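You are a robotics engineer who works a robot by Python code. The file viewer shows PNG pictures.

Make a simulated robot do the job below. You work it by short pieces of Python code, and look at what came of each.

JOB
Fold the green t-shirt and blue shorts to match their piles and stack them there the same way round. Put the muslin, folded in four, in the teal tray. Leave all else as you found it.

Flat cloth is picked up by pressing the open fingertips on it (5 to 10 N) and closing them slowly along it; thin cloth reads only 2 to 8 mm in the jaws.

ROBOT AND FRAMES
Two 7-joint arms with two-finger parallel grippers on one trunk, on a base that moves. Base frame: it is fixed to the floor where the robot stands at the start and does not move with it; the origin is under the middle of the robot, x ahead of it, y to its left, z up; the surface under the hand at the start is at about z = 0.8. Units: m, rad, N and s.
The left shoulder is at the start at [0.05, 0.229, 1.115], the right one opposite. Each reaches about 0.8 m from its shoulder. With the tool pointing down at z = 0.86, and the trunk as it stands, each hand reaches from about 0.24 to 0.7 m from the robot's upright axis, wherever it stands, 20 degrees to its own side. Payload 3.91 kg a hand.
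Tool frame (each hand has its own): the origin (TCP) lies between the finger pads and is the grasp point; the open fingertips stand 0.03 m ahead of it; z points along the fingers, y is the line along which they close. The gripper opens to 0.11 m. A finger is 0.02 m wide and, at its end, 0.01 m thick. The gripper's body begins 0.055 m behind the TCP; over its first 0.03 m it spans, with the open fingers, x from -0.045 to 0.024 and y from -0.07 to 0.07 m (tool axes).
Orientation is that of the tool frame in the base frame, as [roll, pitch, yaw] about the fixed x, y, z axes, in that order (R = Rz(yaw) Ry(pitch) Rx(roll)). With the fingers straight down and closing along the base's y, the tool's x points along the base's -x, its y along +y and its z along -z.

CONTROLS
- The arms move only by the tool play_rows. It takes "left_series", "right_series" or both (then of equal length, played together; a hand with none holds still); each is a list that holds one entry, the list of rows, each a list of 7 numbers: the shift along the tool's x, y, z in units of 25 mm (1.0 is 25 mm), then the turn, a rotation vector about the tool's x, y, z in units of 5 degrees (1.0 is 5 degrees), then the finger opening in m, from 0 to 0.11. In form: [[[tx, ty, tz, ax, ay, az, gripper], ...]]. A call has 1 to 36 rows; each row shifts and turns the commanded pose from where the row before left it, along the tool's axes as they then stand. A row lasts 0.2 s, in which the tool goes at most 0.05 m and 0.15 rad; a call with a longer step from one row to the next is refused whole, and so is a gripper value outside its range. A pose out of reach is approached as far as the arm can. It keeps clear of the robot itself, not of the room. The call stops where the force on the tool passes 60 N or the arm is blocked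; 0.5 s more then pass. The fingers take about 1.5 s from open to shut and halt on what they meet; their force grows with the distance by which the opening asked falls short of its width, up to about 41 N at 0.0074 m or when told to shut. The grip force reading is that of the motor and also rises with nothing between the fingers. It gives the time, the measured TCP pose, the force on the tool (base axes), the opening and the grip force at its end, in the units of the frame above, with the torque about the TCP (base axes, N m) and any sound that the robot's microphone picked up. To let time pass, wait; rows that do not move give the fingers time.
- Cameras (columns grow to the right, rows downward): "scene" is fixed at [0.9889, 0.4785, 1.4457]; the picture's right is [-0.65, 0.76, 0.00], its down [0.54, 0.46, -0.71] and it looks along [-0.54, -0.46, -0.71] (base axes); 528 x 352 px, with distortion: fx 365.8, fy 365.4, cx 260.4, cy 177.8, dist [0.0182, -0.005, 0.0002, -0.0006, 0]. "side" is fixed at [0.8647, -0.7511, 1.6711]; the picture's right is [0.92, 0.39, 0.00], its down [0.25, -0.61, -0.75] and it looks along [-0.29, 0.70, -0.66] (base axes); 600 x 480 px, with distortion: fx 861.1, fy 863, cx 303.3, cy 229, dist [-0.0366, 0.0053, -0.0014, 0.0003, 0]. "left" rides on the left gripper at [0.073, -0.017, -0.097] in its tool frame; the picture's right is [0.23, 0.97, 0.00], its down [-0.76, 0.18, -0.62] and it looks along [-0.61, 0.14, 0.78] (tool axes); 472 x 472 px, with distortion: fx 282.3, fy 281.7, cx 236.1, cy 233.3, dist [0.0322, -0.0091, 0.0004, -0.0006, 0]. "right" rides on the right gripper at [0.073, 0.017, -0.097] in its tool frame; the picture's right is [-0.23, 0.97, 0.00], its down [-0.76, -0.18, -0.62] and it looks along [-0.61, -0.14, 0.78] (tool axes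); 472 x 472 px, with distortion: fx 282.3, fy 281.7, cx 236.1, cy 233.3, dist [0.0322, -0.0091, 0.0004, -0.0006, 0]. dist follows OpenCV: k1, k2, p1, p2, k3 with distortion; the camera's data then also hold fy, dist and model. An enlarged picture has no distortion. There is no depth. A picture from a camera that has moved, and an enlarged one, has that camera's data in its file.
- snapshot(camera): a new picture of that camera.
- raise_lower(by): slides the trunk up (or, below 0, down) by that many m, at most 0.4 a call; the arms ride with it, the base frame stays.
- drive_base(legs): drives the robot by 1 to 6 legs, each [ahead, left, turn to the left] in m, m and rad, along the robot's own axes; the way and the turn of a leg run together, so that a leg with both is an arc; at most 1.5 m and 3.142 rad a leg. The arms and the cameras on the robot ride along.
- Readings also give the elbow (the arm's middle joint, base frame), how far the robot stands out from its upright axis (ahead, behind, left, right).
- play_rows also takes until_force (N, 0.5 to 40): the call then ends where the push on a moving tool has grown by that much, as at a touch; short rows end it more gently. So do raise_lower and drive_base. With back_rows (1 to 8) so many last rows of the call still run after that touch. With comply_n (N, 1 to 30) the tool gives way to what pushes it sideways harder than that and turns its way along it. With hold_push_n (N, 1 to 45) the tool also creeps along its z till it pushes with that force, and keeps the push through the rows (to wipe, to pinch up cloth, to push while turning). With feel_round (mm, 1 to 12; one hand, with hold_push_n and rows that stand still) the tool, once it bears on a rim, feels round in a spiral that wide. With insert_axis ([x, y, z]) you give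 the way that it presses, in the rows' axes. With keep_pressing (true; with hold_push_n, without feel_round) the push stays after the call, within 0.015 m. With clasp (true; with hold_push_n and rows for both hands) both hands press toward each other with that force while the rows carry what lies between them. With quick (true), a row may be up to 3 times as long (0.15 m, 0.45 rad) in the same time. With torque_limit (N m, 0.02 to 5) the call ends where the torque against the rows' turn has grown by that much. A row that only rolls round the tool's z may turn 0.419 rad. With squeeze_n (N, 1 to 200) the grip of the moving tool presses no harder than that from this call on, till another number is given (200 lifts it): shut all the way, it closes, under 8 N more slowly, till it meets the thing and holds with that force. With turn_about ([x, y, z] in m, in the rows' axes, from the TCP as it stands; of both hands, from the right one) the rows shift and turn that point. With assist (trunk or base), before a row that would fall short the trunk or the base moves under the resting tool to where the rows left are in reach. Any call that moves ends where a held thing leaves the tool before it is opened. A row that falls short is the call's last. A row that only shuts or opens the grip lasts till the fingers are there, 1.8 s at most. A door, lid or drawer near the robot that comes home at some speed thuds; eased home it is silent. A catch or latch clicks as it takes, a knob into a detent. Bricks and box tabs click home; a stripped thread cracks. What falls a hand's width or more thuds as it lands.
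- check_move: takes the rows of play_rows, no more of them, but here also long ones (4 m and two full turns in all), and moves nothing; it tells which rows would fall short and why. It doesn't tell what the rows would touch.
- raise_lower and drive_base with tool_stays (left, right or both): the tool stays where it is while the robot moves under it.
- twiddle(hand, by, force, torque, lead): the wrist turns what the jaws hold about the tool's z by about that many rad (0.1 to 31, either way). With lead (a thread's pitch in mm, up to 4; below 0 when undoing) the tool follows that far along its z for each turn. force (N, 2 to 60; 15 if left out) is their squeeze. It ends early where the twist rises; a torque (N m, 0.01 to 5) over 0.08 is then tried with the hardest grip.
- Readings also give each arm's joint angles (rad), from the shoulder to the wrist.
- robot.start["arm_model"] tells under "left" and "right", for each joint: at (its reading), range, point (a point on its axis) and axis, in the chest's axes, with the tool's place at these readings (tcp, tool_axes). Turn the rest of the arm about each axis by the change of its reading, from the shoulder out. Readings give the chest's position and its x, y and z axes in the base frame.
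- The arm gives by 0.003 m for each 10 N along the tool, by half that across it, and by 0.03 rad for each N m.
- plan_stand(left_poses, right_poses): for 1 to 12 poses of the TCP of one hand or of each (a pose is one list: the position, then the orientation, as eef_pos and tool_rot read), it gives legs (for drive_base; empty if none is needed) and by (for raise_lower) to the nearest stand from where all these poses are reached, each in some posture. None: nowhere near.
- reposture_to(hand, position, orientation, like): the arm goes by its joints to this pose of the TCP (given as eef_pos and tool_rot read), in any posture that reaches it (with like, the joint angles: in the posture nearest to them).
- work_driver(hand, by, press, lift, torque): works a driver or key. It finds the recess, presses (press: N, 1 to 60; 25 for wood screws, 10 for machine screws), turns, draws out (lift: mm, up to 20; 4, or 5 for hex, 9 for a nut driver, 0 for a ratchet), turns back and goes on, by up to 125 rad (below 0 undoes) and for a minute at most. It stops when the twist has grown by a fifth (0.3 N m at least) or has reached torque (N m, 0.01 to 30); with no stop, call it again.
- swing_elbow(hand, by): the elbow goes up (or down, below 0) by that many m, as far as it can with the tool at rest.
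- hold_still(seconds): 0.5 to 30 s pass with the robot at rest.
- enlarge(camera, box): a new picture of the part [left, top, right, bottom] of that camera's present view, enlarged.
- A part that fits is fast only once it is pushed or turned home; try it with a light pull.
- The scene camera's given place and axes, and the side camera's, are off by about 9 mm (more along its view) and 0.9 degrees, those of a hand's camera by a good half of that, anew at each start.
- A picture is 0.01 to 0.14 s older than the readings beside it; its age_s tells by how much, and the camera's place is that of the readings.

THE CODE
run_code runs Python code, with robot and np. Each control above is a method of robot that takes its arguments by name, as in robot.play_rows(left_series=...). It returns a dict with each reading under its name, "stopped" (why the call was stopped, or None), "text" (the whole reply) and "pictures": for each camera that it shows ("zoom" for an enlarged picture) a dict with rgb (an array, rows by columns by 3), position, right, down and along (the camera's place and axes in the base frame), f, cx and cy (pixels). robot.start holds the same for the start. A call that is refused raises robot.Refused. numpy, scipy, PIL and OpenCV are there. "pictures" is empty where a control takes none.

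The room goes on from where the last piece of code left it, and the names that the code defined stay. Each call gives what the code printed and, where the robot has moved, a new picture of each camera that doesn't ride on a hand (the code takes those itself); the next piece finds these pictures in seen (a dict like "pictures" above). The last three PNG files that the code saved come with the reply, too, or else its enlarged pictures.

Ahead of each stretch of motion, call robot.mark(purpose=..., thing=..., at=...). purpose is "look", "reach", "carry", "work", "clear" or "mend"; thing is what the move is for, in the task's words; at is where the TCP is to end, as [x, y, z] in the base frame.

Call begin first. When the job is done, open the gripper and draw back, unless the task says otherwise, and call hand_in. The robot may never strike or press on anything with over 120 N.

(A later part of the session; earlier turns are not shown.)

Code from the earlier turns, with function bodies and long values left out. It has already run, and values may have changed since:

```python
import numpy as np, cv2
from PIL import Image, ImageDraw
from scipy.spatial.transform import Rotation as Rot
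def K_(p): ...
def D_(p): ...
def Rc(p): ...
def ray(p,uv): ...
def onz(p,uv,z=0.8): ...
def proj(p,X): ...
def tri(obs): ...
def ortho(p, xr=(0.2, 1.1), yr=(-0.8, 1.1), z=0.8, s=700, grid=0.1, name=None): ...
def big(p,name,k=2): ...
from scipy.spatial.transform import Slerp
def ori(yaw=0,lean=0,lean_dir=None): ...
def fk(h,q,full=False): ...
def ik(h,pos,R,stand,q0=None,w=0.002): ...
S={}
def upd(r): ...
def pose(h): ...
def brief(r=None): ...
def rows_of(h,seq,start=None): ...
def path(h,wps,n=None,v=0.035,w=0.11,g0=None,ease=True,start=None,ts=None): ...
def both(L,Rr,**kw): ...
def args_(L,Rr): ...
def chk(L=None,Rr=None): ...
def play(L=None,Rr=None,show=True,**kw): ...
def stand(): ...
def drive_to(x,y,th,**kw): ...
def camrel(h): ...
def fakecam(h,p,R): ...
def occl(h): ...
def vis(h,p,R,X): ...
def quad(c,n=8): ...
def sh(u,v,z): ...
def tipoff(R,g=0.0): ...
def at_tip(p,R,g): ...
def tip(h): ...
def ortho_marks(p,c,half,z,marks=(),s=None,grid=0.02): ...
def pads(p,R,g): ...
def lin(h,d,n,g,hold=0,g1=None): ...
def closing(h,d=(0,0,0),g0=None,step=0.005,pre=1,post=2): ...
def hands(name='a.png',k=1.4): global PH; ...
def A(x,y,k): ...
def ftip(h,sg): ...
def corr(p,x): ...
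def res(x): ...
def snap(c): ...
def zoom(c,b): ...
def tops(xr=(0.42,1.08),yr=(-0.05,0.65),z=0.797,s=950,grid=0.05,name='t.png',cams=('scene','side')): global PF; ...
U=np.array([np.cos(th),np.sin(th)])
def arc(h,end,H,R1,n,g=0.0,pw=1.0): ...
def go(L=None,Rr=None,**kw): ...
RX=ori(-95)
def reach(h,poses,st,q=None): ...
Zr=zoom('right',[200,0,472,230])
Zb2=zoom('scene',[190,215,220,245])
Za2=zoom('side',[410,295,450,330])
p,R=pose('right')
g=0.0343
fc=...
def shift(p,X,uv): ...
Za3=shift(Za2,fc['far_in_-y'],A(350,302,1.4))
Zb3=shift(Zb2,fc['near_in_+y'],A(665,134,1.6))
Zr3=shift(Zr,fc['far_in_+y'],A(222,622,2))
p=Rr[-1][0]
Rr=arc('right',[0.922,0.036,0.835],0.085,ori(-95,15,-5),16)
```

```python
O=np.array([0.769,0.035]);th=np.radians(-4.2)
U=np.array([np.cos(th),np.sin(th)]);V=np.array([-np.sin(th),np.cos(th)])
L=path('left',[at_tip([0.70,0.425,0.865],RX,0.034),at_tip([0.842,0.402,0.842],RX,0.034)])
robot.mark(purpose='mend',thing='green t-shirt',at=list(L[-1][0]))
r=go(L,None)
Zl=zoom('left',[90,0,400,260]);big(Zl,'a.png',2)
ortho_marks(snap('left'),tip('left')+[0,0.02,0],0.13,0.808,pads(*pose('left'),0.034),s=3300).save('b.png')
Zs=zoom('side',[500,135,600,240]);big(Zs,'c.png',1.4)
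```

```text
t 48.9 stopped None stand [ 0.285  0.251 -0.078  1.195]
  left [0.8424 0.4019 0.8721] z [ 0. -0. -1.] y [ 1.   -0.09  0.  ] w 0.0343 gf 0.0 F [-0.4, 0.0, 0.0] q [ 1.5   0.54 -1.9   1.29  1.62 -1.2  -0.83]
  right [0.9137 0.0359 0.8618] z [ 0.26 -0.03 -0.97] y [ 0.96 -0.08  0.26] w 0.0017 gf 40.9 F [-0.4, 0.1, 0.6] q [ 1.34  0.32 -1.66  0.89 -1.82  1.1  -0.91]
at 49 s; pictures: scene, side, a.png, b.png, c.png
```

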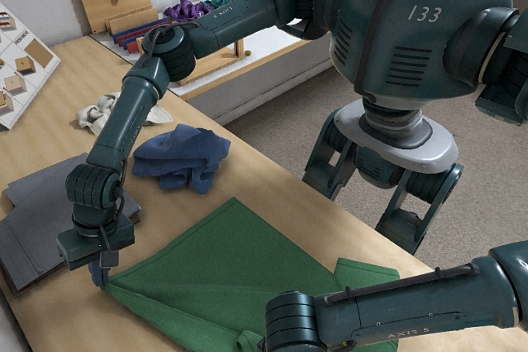

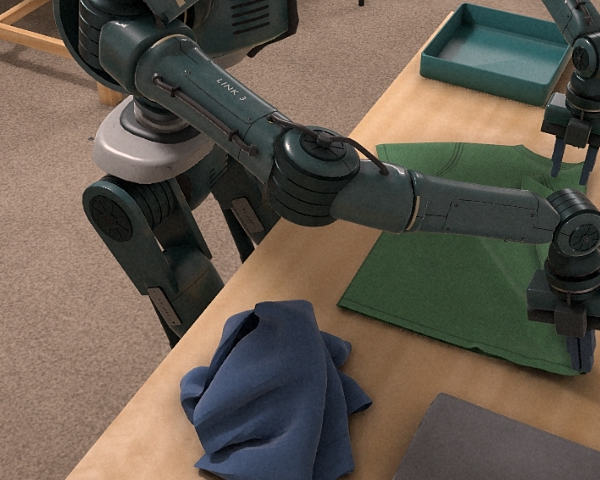

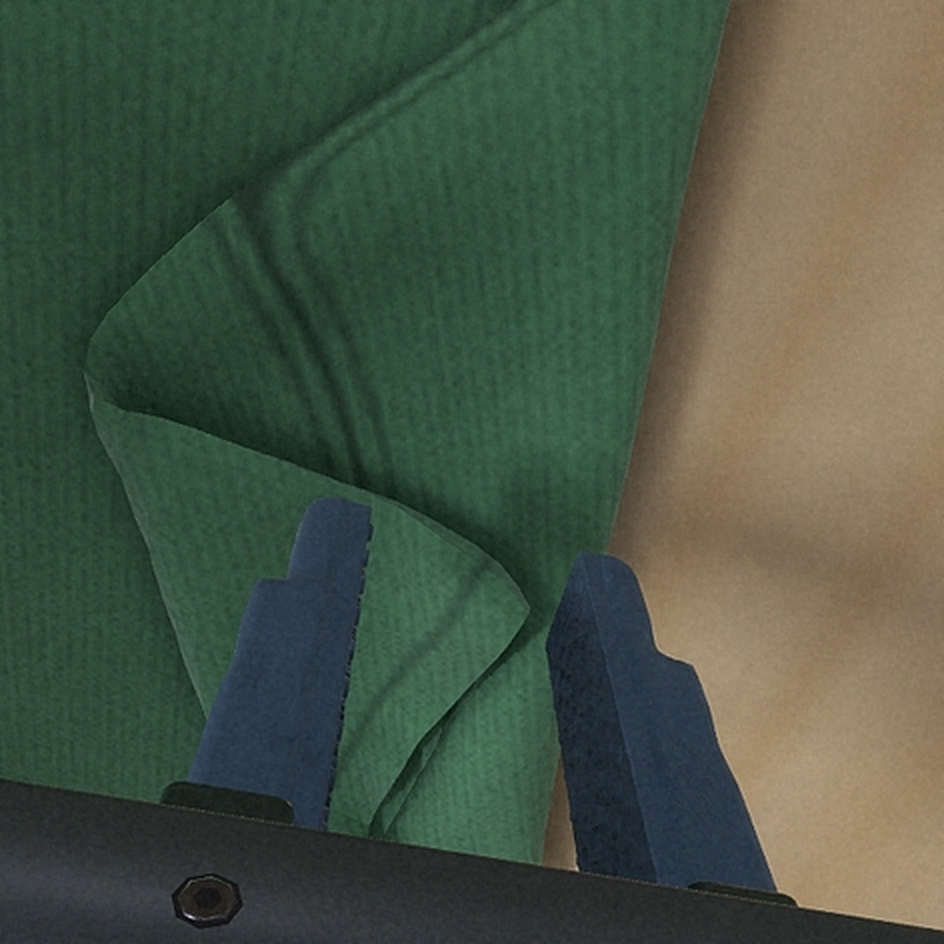

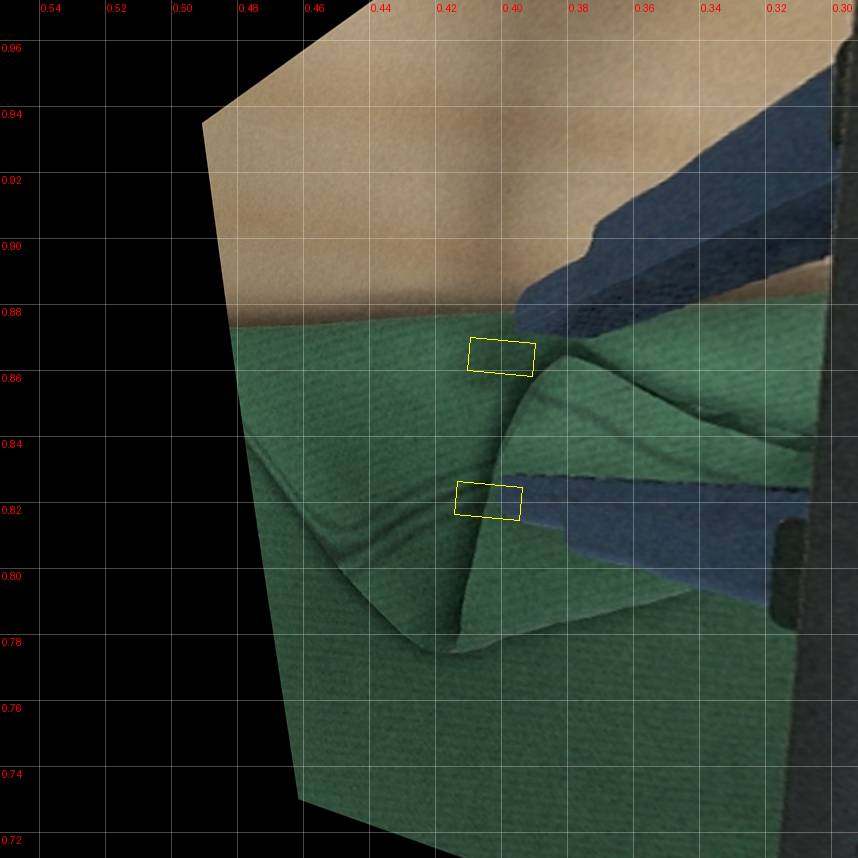

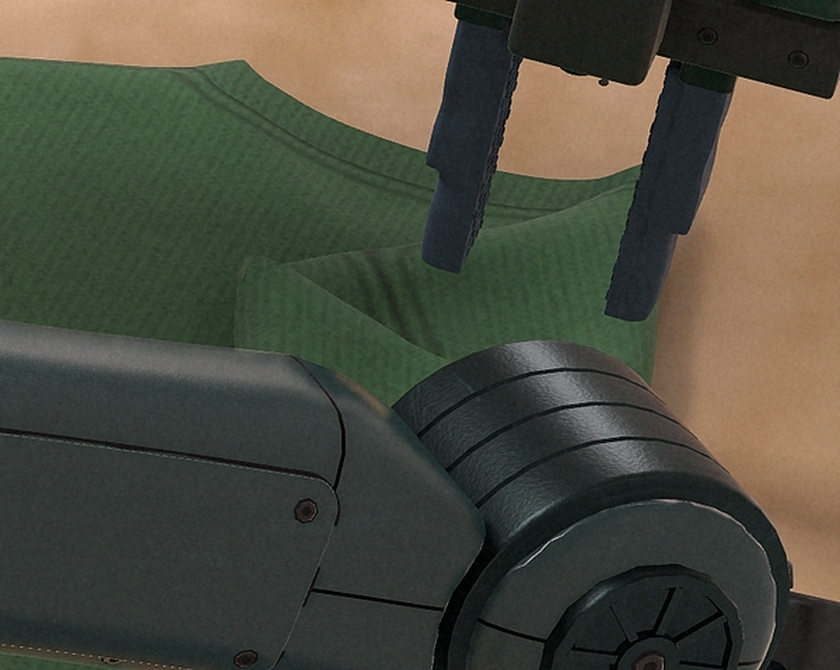

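```python
Rl=ori(-95,20,-5)
L=path('left',[at_tip([0.857,0.383,0.822],Rl,0.034),at_tip([0.857,0.383,0.8095],Rl,0.034)],n=8,ts=[2,3])
robot.mark(purpose='mend',thing='green t-shirt',at=list(L[-1][0]))
r=go(L,None);print(tip('left'))
Zl=zoom('left',[150,90,370,250]);big(Zl,'a.png',2)
Zs=zoom('side',[530,150,600,220]);big(Zs,'c.png',1.2)
```

```text
t 51.0 stopped None stand [ 0.285  0.251 -0.078  1.195]
  left [0.8469 0.3842 0.8387] z [ 0.34 -0.03 -0.94] y [ 0.94 -0.08  0.34] w 0.0341 gf 0.1 F [-0.4, 0.0, 4.8] q [ 1.46  0.58 -1.98  1.5   1.14 -0.92 -0.42]
  right [0.9134 0.0361 0.8626] z [ 0.26 -0.03 -0.97] y [ 0.96 -0.08  0.26] w 0.0017 gf 41.6 F [-0.3, 0.1, 0.6] q [ 1.34  0.32 -1.66  0.89 -1.82  1.1  -0.91]
[0.85707249 0.38355896 0.81048262]
at 51 s; pictures: scene, side, a.png, c.png
```

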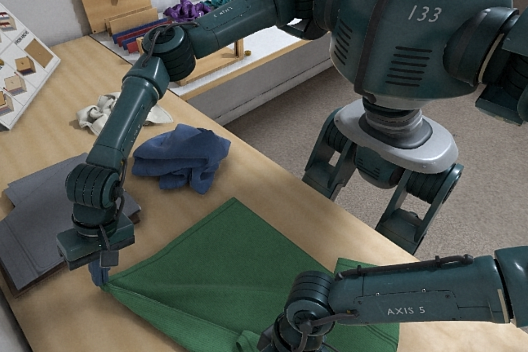

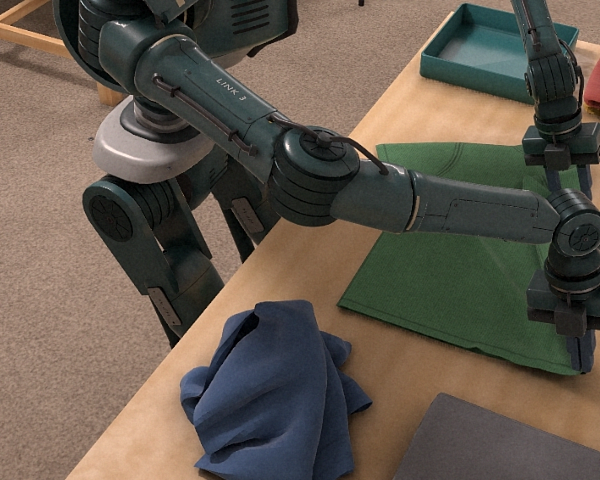

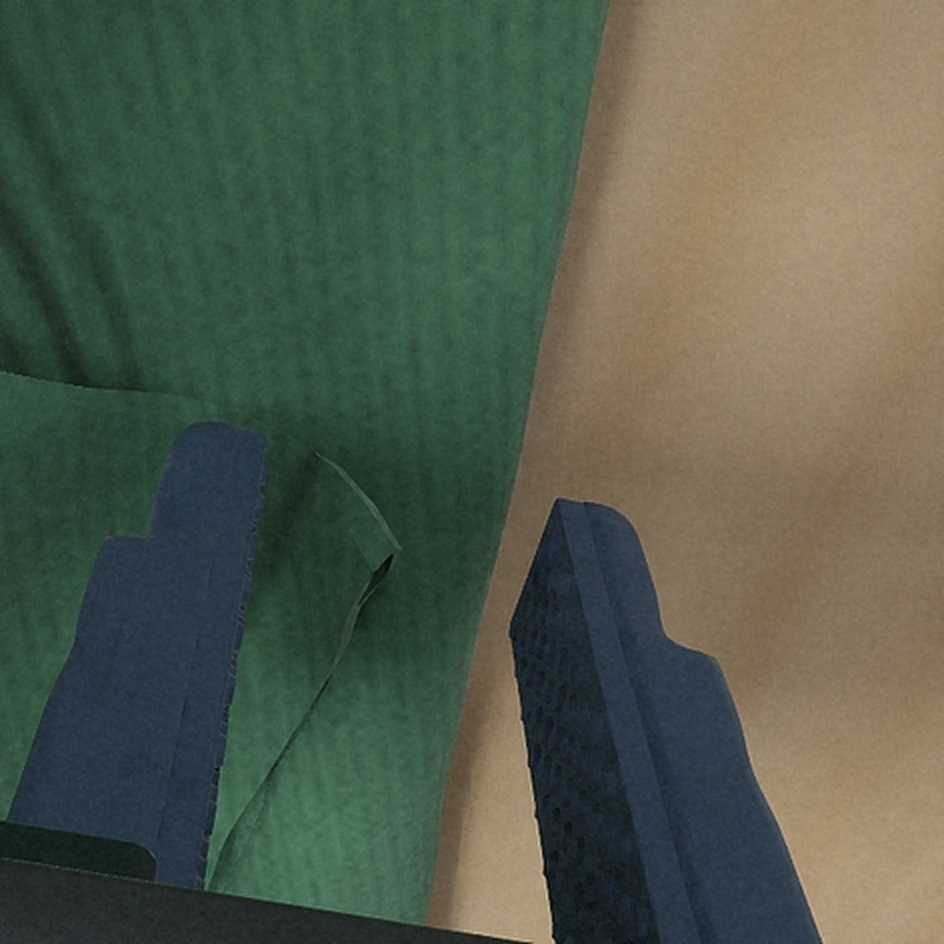

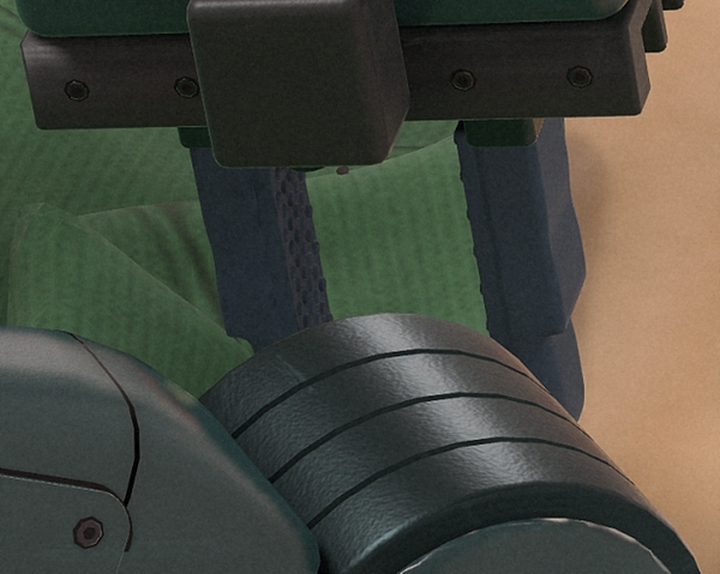

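```python
def close_on(h,side,g0=None,frac=1.0,step=0.006,post=2,up=0.0):
    """shut while the finger on tool-y side 'side' (+1/-1) stays where it is"""
    p,R=pose(h);g0=g0 or S[h+'_width']
    return closing(h,R.apply([0,side*frac*(g0-0.003)/2,0])+[0,0,up],g0=g0,step=step,pre=0,post=post)
L=close_on('left',-1)
r=go(L,None);print(tip('left'))
Zl=zoom('left',[150,90,370,250]);big(Zl,'a.png',1.6)
```

```text
t 52.6 stopped None stand [ 0.285  0.251 -0.078  1.195]
  left [0.8337 0.3854 0.8335] z [ 0.34 -0.03 -0.94] y [ 0.94 -0.08  0.35] w 0.0031 gf 4.4 F [1.3, -0.6, 4.4] q [ 1.45  0.61 -1.99  1.56  1.09 -0.92 -0.37]
  right [0.9135 0.036  0.8624] z [ 0.26 -0.03 -0.97] y [ 0.96 -0.08  0.26] w 0.0017 gf 40.9 F [-0.1, 0.0, 0.6] q [ 1.34  0.32 -1.66  0.89 -1.82  1.1  -0.91]
[0.84403328 0.38464802 0.80534511]
at 53 s; pictures: scene, side, a.png
```

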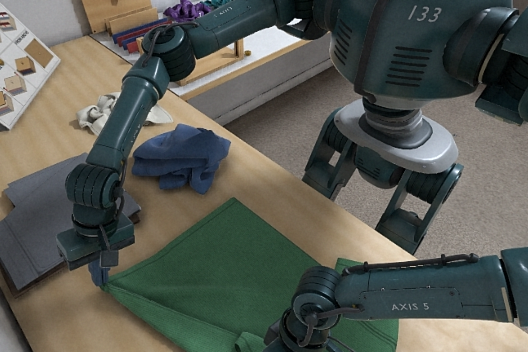

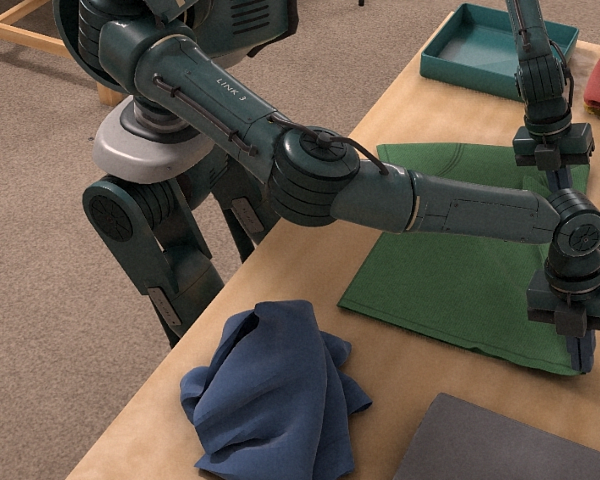

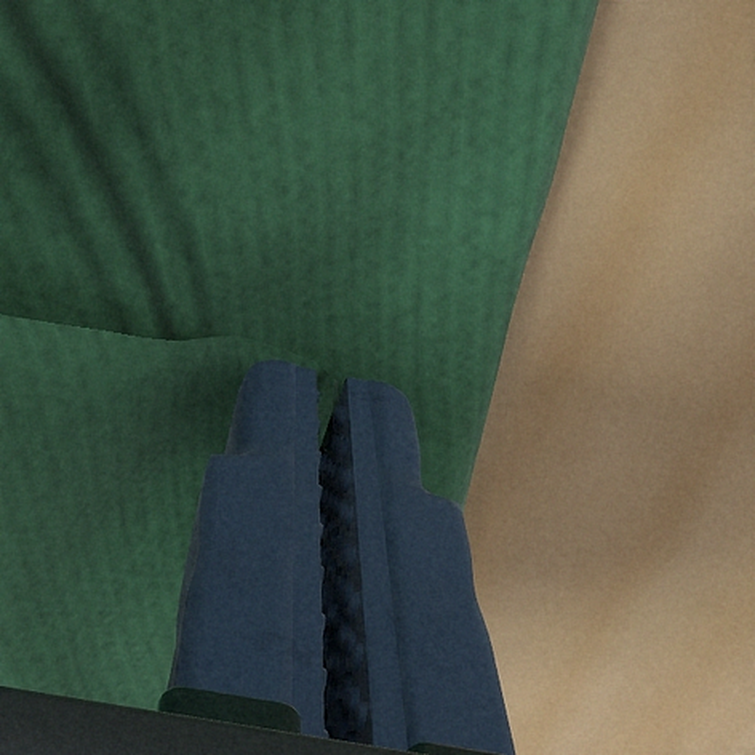

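```python
L=path('left',[at_tip([0.85,0.388,0.86],Rl,0),at_tip([0.90,0.392,0.925],ori(-95,22,-5),0),at_tip(sh(0.205,0.378,0.915),ori(-95,28,-5),0)],g0=0)
robot.mark(purpose='mend',thing='green t-shirt',at=list(L[-1][0]))
r=go(L,None);print(tip('left'))
hands('a.png');tops()
```

```text
t 55.2 stopped None stand [ 0.285  0.251 -0.078  1.193]
  left [0.9868 0.3982 0.939 ] z [ 0.47 -0.04 -0.88] y [ 0.88 -0.07  0.47] w 0.0031 gf 4.0 F [-0.4, -1.1, 0.6] q [ 1.55  0.42 -1.85  0.99  1.41 -0.92 -0.89]
  right [0.9136 0.0362 0.8625] z [ 0.26 -0.03 -0.97] y [ 0.96 -0.08  0.26] w 0.0017 gf 40.4 F [-0.3, 0.6, 0.3] q [ 1.34  0.32 -1.66  0.9  -1.82  1.1  -0.91]
[1.00078378 0.39707788 0.91248185]
at 56 s; pictures: scene, side, a.png, t.png
```

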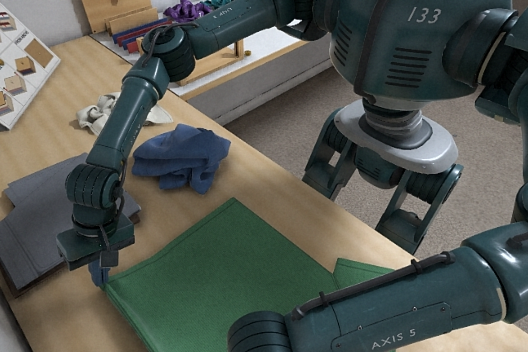

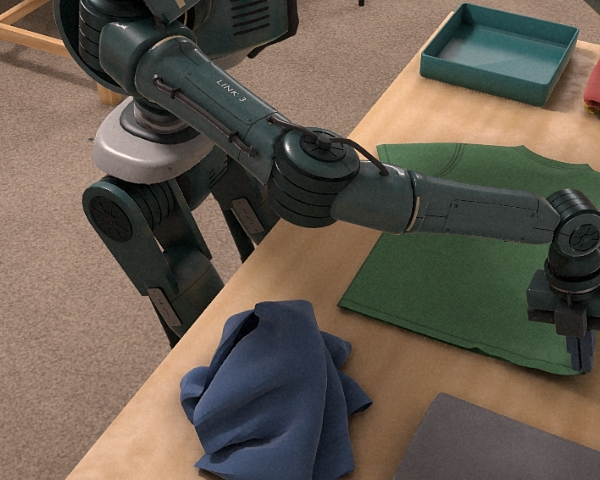

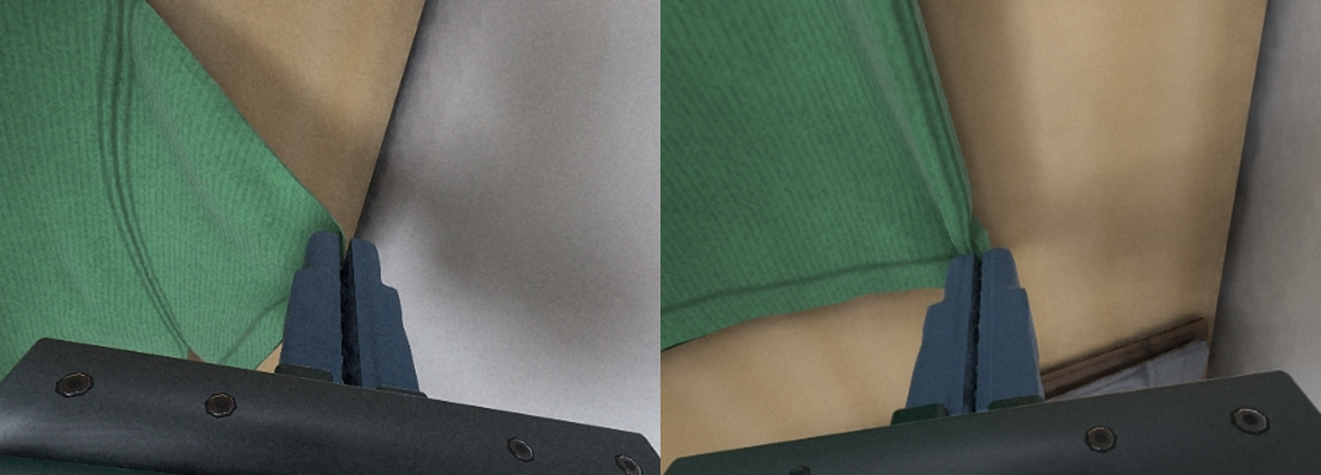

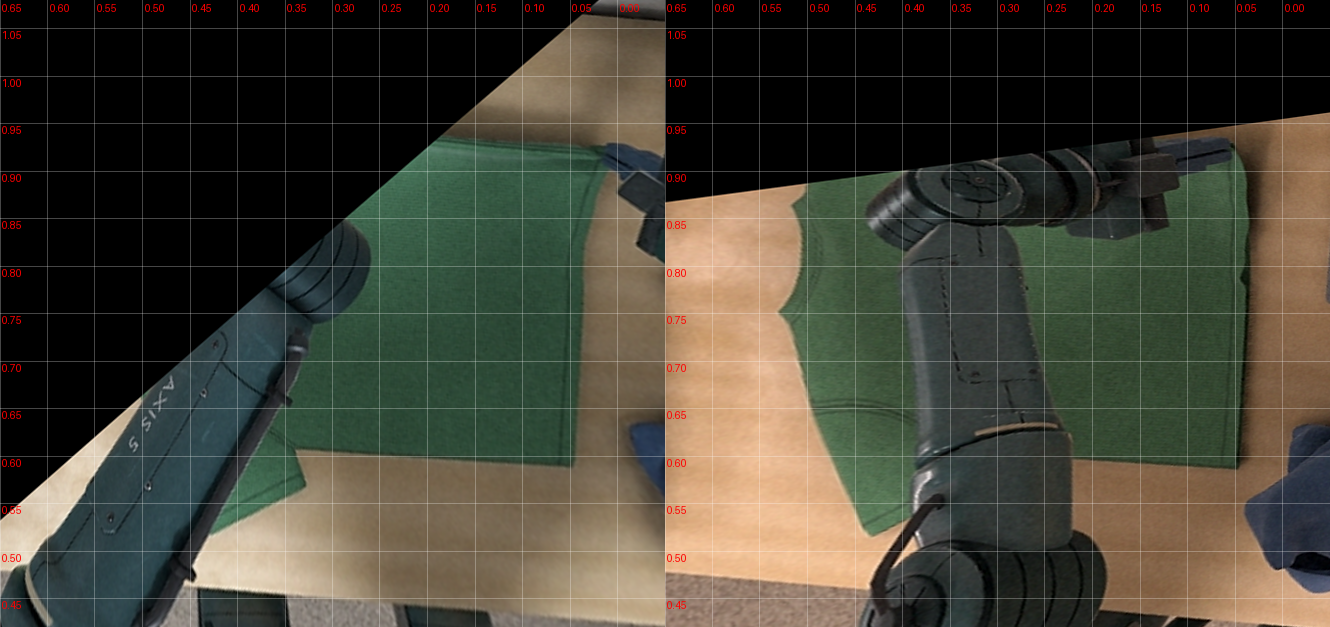

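```python
def uvz(p): return np.array([(p[:2]-O)@U,(p[:2]-O)@V,p[2]])
def circ(h,uc,end_u,end_z,v1,R1,n,z0=0.80,g=0.0,shrink=0.06):
    a=uvz(tip(h));r0=np.hypot(a[0]-uc,a[2]-z0);f0=np.arctan2(a[2]-z0,a[0]-uc)
    r1=np.hypot(end_u-uc,end_z-z0);f1=np.arctan2(end_z-z0,end_u-uc)
    sl=Slerp([0,1],Rot.concatenate([pose(h)[1],R1]));out=[]
    for i in range(1,n+1):
        u=i/n;u=0.6*u+0.4*(3*u*u-2*u**3);f=f0+(f1-f0)*u;r=r0+(r1-r0)*u
        out.append(at_tip(sh(uc+r*np.cos(f),a[1]+(v1-a[1])*u,z0+r*np.sin(f)*(1-shrink*np.sin(np.pi*u))),sl(u),g))
    return out
print(uvz(tip('left')),uvz(tip('right')))
R40=ori(-94.2,40,-4.2)
L=circ('left',0.094,-0.052,0.820,0.376,R40,16);Rr=circ('right',0.094,0.040,0.817,0.010,R40,16)
robot.mark(purpose='work',thing='green t-shirt',at=list(L[-1][0]))
r=go(L,Rr)
big(zoom('side',[430,270,570,380]),'a.png',1.3);big(zoom('side',[440,110,600,260]),'b.png',1.3);tops()
```

```text
[0.20464339 0.37808094 0.91248185] [0.15194222 0.01186223 0.83353489]
t 59.3 stopped None stand [ 0.286  0.251 -0.078  1.194]
  left [0.725  0.4157 0.8443] z [ 0.64 -0.05 -0.77] y [ 0.77 -0.06  0.64] w 0.0022 gf 40.7 F [-0.2, -1.1, 1.4] q [ 1.35  0.87 -2.1   2.14  0.25 -1.14  0.23]
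  right [0.7907 0.0439 0.8401] z [ 0.64 -0.04 -0.77] y [ 0.76 -0.06  0.64] w 0.0017 gf 41.1 F [-0.4, -0.3, 1.1] q [ 1.2   0.72 -1.79  1.8  -2.73  1.04 -0.04]
at 59 s; pictures: scene, side, a.png, b.png, t.png
```

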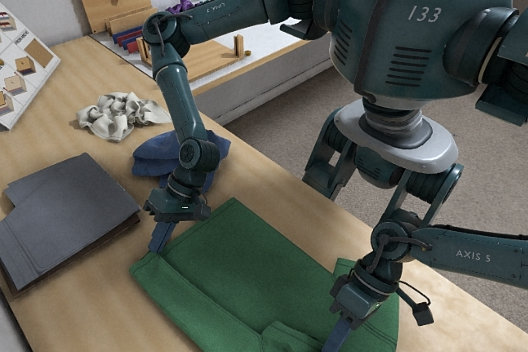

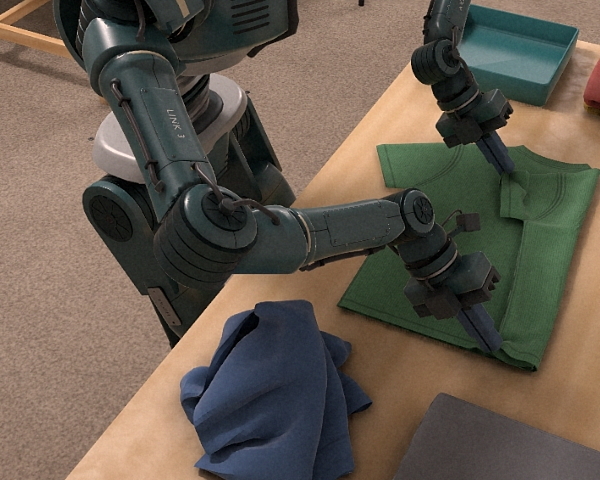

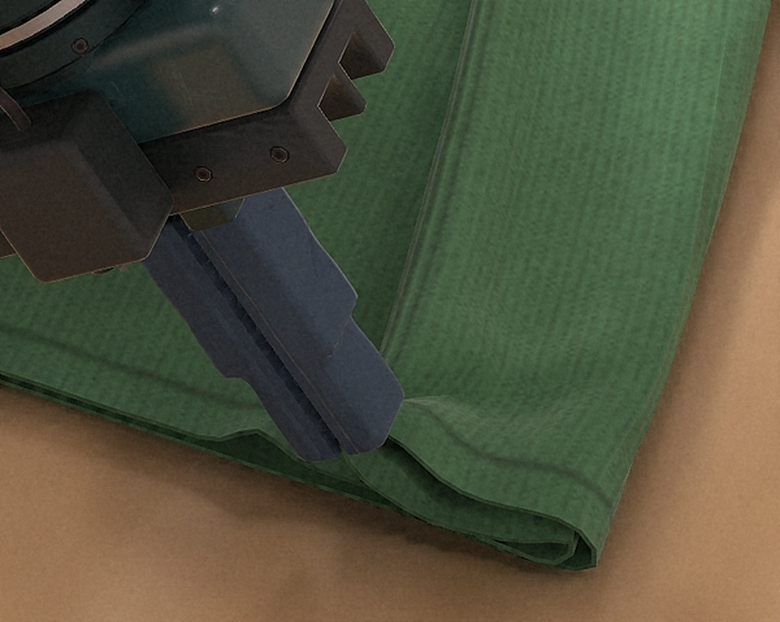

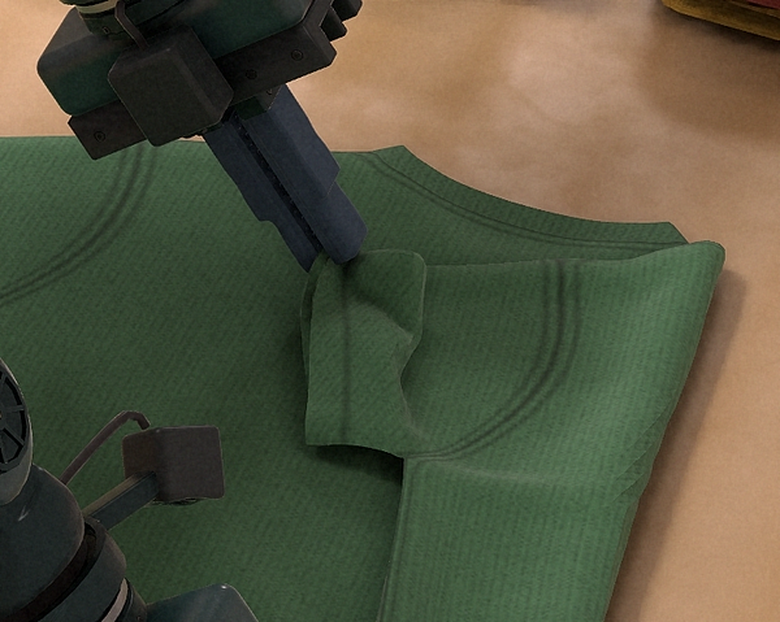

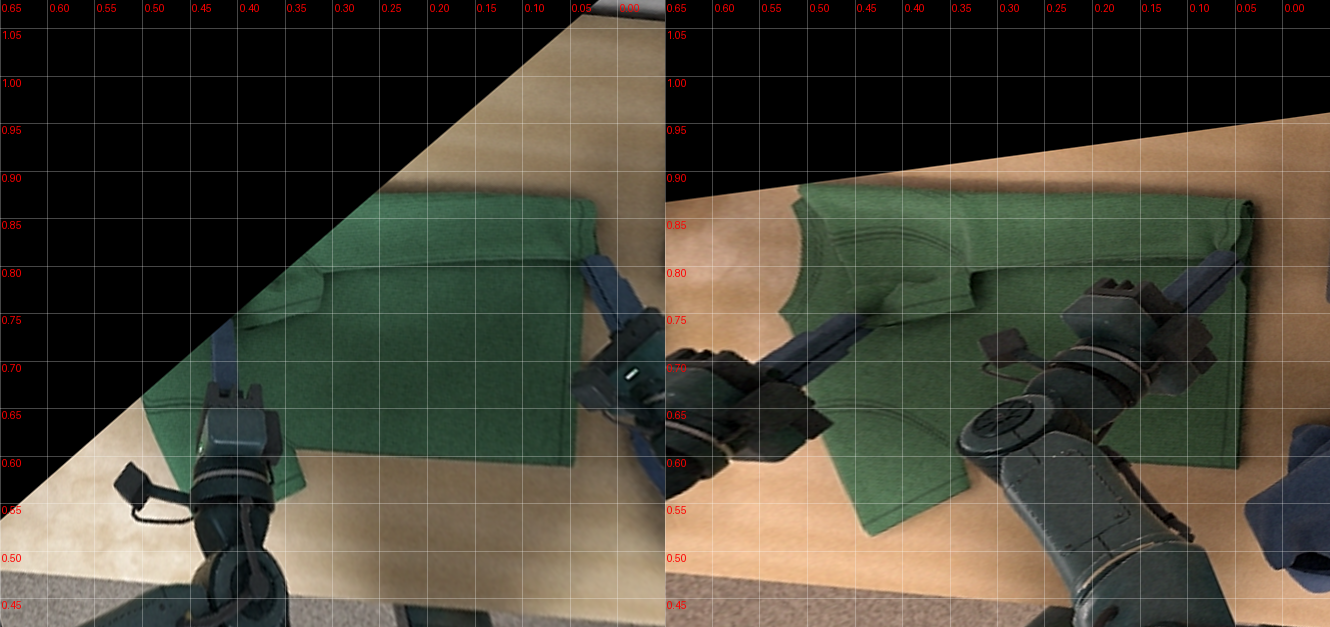

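```python
def release(h,side,g=0.028,pull=(0,0,0),n=4,back=0.012):
    """open while the finger on tool-y side 'side' stays put, backing off along the fingers"""
    p,R=pose(h);out=[]
    if np.any(pull):
        out=[(p+np.array(pull)*k,R,0.0) for k in(0.5,1)];p=p+np.array(pull)
    for i in range(1,n+1):
        gi=g*min(1,i/(n-1))
        out.append((p+R.apply([0,-side*gi/2*0.8,-back*max(0,(i-1)/(n-1))]),R,gi))
    return out
Rn=ori(-94.2,2.5,-4.2)
L=release('left',-1,0.032,np.r_[-U*0.012,-0.002]);Rr=release('right',-1,0.032,np.r_[-U*0.006,-0.001])
tipS=np.array([0.515,0.433]);hemN=np.array([0.588,0.047])
gL=np.r_[tipS+U*0.008-V*0.004,0.812];gR=np.r_[hemN+U*0.008+V*0.012,0.812]
L+=path('left',[at_tip([0.66,0.422,0.865],ori(-94.2,27,-4.2),0.032),at_tip(gL+[0.01,0,0.02],Rn,0.032),at_tip(gL,Rn,0.032)],n=13,start=L[-1][:2],g0=0.032)
Rr+=path('right',[at_tip([0.73,0.05,0.86],ori(-94.2,27,-4.2),0.032),at_tip(gR+[0.01,0,0.02],Rn,0.032),at_tip(gR,Rn,0.032)],n=13,start=Rr[-1][:2],g0=0.032)
robot.mark(purpose='reach',thing='green t-shirt',at=list(L[-1][0]))
r=go(L,Rr)
def marks2(z=0.796,half=0.07,name='a.png'):
    ims=[np.array(ortho_marks(snap(h),tip(h),half,z,pads(*pose(h),S[h+'_width']))) for h in('left','right')]
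    Image.fromarray(np.hstack([i[:599,:599] for i in ims])).save(name)
marks2();tops()
```

```text
NOT RUN: left hand would fall short: row 15 (row 15: joint 4 at its end (1 is at the shoulder); short by 0.02 m and 0.07 rad; another posture of the arm reaches the last pose; with assist the robot looks for a place from which the rows are in reach)
at 59 s; pictures: scene, side, a.png, t.png
```

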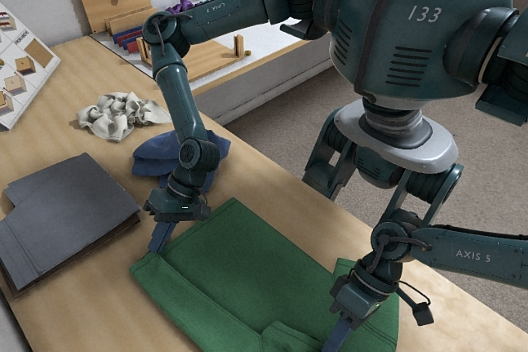

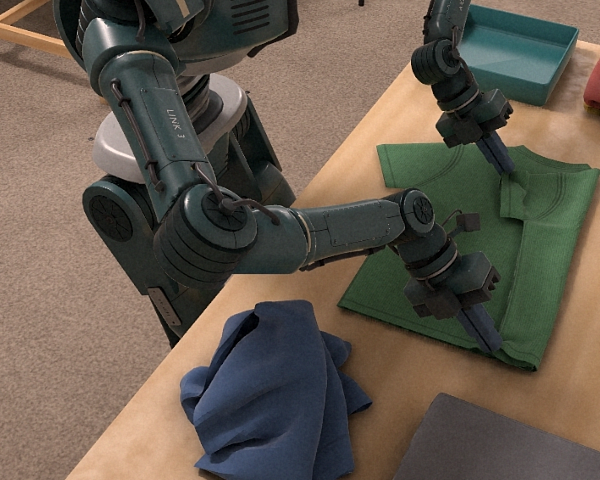

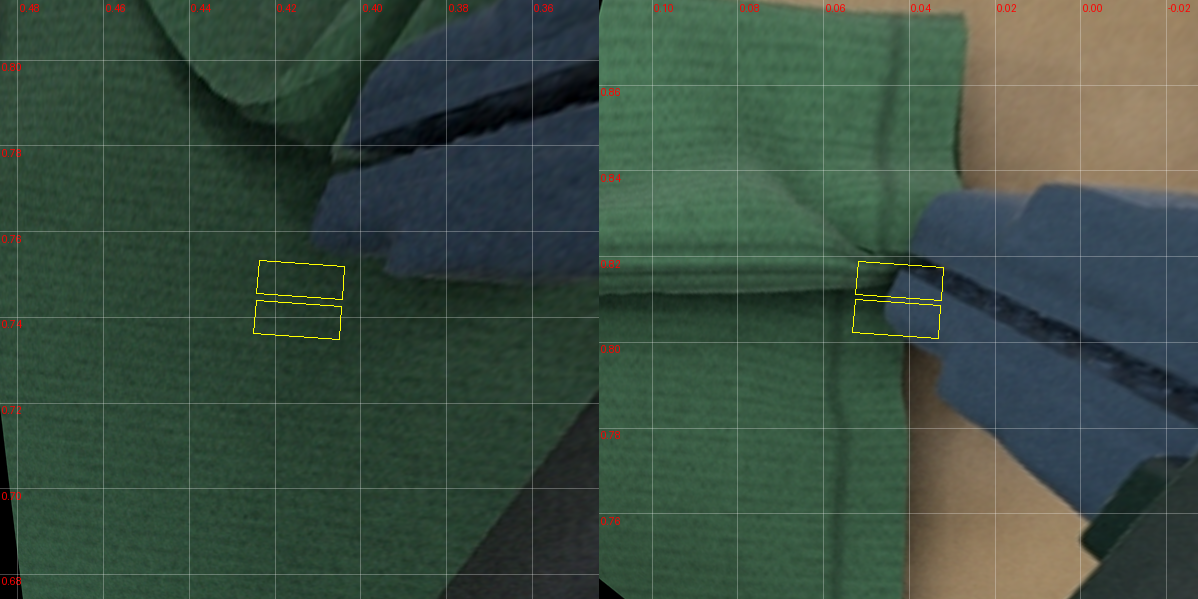

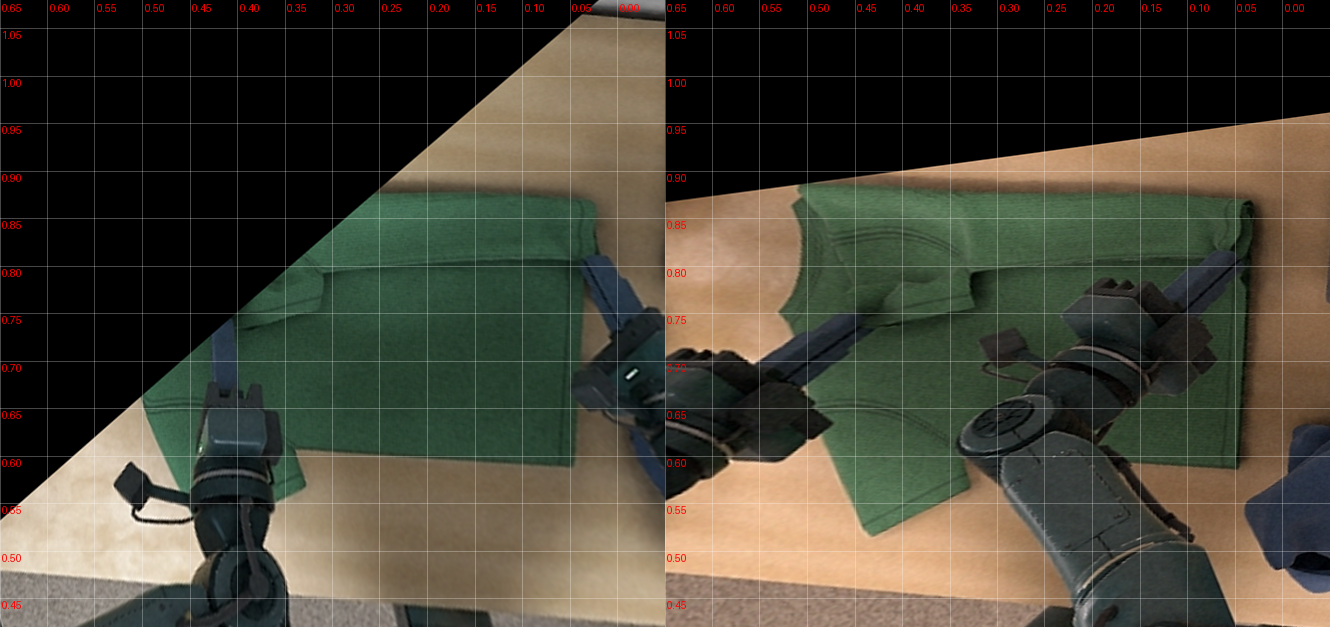

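```python
L=release('left',-1,0.032,np.r_[-U*0.012,-0.002]);Rr=release('right',-1,0.032,np.r_[-U*0.006,-0.001])
L+=path('left',[at_tip([0.665,0.422,0.842],ori(-94.2,18,-4.2),0.032),at_tip(gL+[0.04,0,0.012],Rn,0.032),at_tip(gL,Rn,0.032)],n=13,start=L[-1][:2],g0=0.032)
Rr+=path('right',[at_tip([0.73,0.05,0.845],ori(-94.2,20,-4.2),0.032),at_tip(gR+[0.03,0,0.015],Rn,0.032),at_tip(gR,Rn,0.032)],n=13,start=Rr[-1][:2],g0=0.032)
robot.mark(purpose='reach',thing='green t-shirt',at=list(L[-1][0]))
r=go(L,Rr)
if r: marks2();tops()
```

```text
t 63.6 stopped None stand [ 0.285  0.251 -0.078  1.194]
  left [0.5211 0.4287 0.841 ] z [ 0.05 -0.01 -1.  ] y [ 1.   -0.07  0.05] w 0.0317 gf 0.1 F [-0.1, -0.3, 0.0] q [ 1.36  0.96 -2.19  2.49  0.78 -1.24  0.15]
  right [0.5953 0.0588 0.8422] z [ 0.05 -0.01 -1.  ] y [ 1.   -0.08  0.05] w 0.0319 gf 0.1 F [-0.3, -0.2, -0.2] q [ 1.26  0.84 -1.84  2.18 -2.09  1.29 -0.13]
at 64 s; pictures: scene, side, a.png, t.png
```

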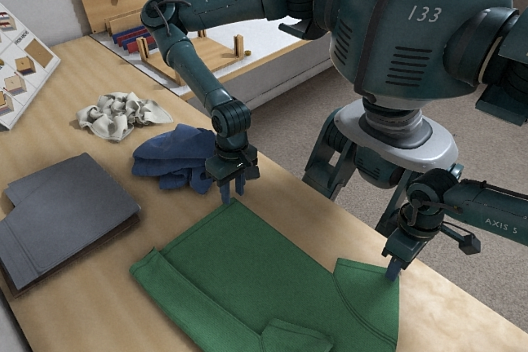

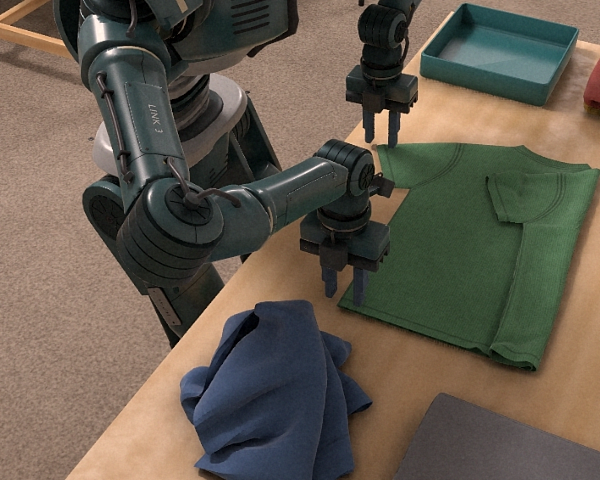

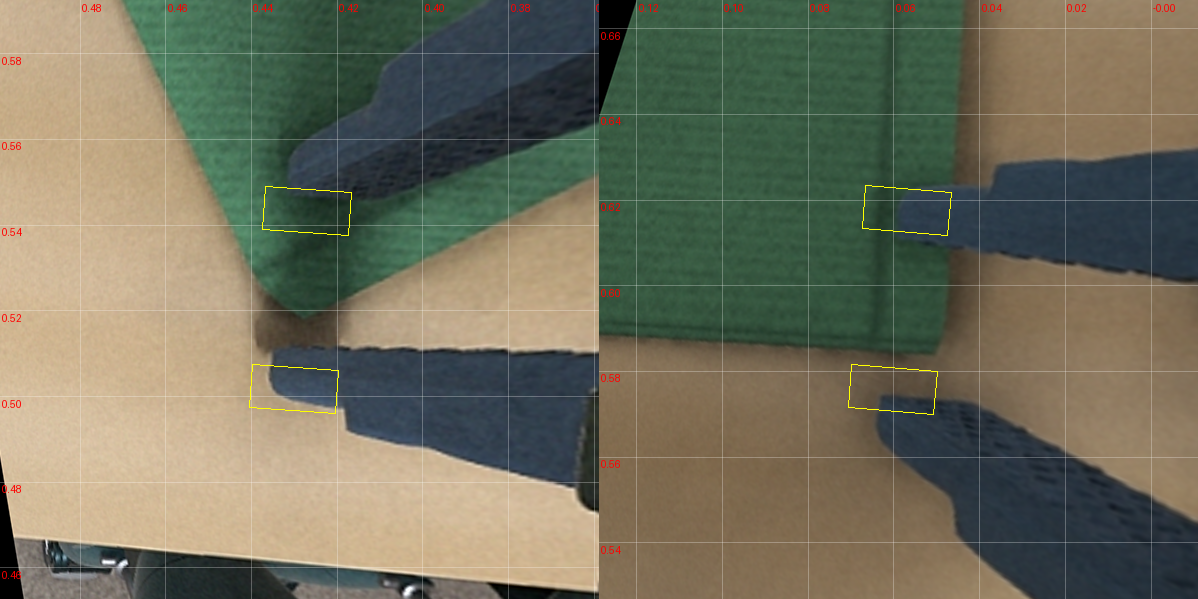

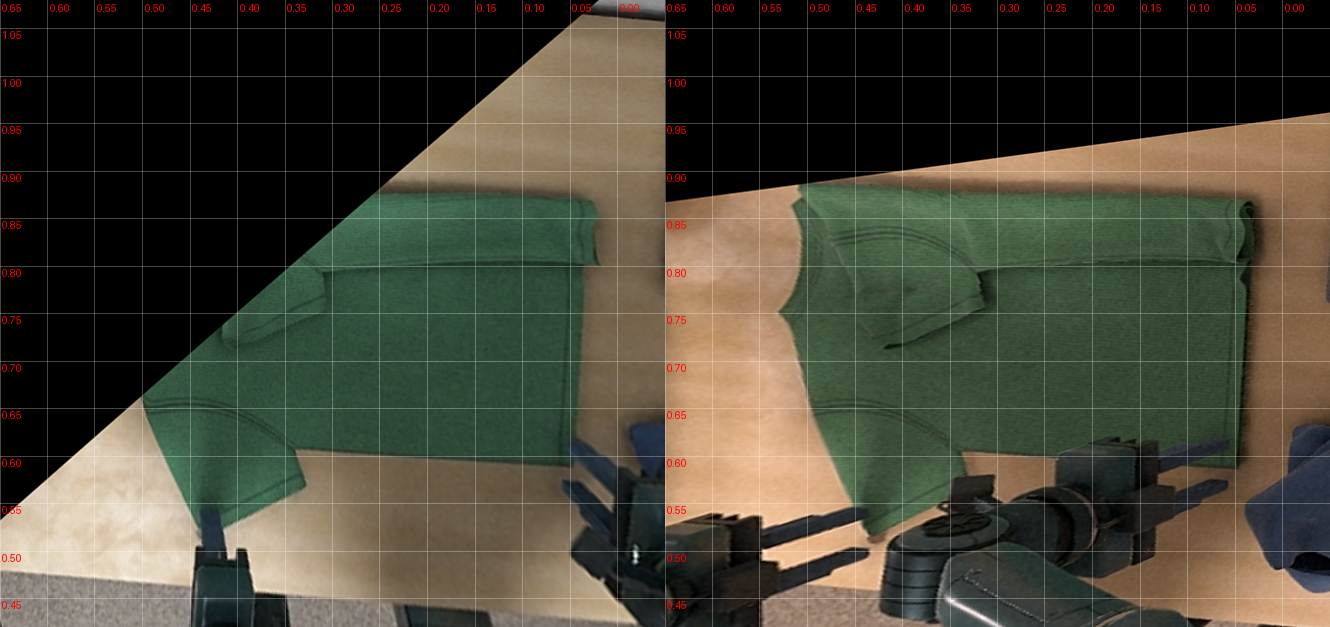

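```python
robot.mark(purpose='work',thing='green t-shirt',at=list(pose('left')[0]+[0.003,0,-0.015]))
r=play(lin('left',[0.003,0.0,-0.011],2,0.032,4),lin('right',[-0.003,0.004,-0.012],2,0.032,4),hold_push_n=6)
print(tip('left'),tip('right'))
if S['left_force'][2]>3.5 and S['right_force'][2]>3.5:
    r=play(close_on('left',1,g0=0.032,step=0.0054),close_on('right',1,g0=0.032,step=0.0054),hold_push_n=6)
    print(tip('left'),tip('right'))
def handz(name='a.png',box=(130,60,370,260),k=1.35):
    im=np.hstack([zoom(c,box)['rgb'] for c in('left','right')])
    Image.fromarray(im).resize((int(im.shape[1]*k),int(im.shape[0]*k)),Image.LANCZOS).save(name)
handz()
```

```text
t 65.2 stopped None stand [ 0.285  0.251 -0.078  1.195]
  left [0.5246 0.4287 0.8312] z [ 0.05 -0.01 -1.  ] y [ 1.   -0.07  0.05] w 0.0317 gf 0.0 F [-0.6, 0.1, 3.5] q [ 1.34  0.96 -2.19  2.46  0.77 -1.22  0.14]
  right [0.5934 0.0633 0.8287] z [ 0.05 -0.01 -1.  ] y [ 1.   -0.08  0.05] w 0.0319 gf 0.0 F [-0.4, -0.8, 3.8] q [ 1.23  0.82 -1.85  2.16 -2.13  1.28 -0.11]
[0.52602877 0.42866797 0.80123376] [0.59483148 0.06330028 0.7987335 ]
at 65 s; pictures: scene, side, a.png
```

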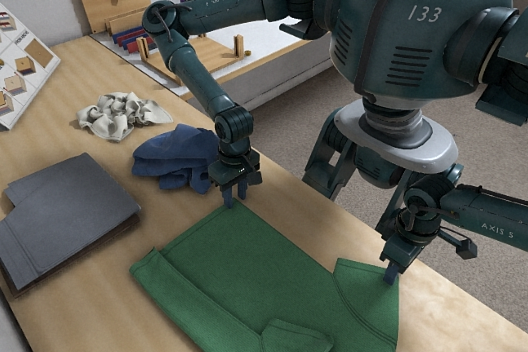

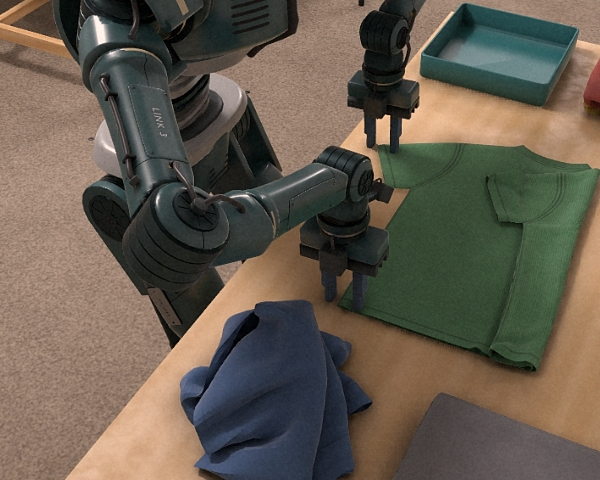

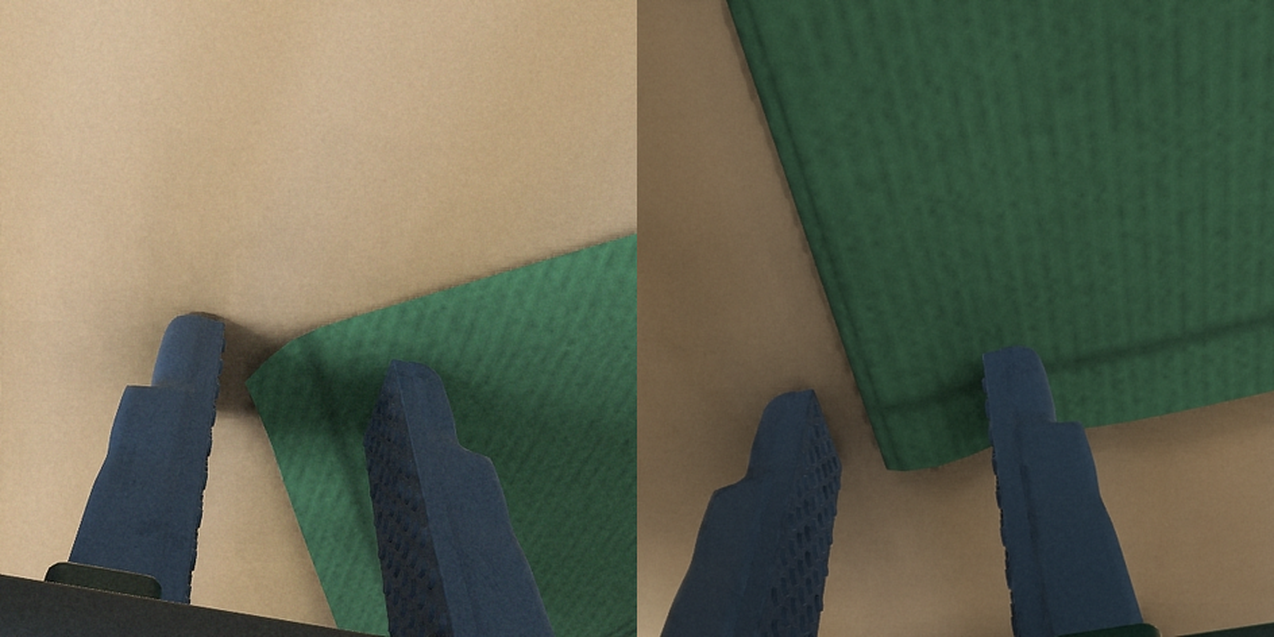

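```python
def pinch(h,side,g0=None,frac=1.0,step=0.0055,pre=2,post=2):
    p,R=pose(h);g0=g0 or S[h+'_width']
    d=R.apply([0,side*frac*(g0-0.003)/2,0]);d[2]=0
    return closing(h,d,g0=g0,step=step,pre=pre,post=post)
r=play(pinch('left',1,0.032),pinch('right',1,0.032),hold_push_n=6)
print(tip('left'),tip('right'));handz()
big(zoom('side',[315,270,385,325]),'b.png',1.2)
```

```text
t 67.4 stopped None stand [ 0.284  0.251 -0.078  1.195]
  left [0.5378 0.4273 0.8315] z [ 0.05  0.   -1.  ] y [ 1.   -0.07  0.05] w 0.0024 gf 41.2 F [-1.3, 1.0, 6.4] q [ 1.35  0.94 -2.17  2.42  0.81 -1.21  0.11]
  right [0.6063 0.0627 0.8292] z [ 0.05 -0.   -1.  ] y [ 1.   -0.08  0.05] w 0.0024 gf 41.0 F [-1.7, 0.3, 6.1] q [ 1.24  0.81 -1.84  2.11 -2.09  1.27 -0.15]
[0.53923971 0.42700956 0.80153412] [0.60766328 0.0625951  0.79923117]
at 67 s; pictures: scene, side, a.png, b.png
```

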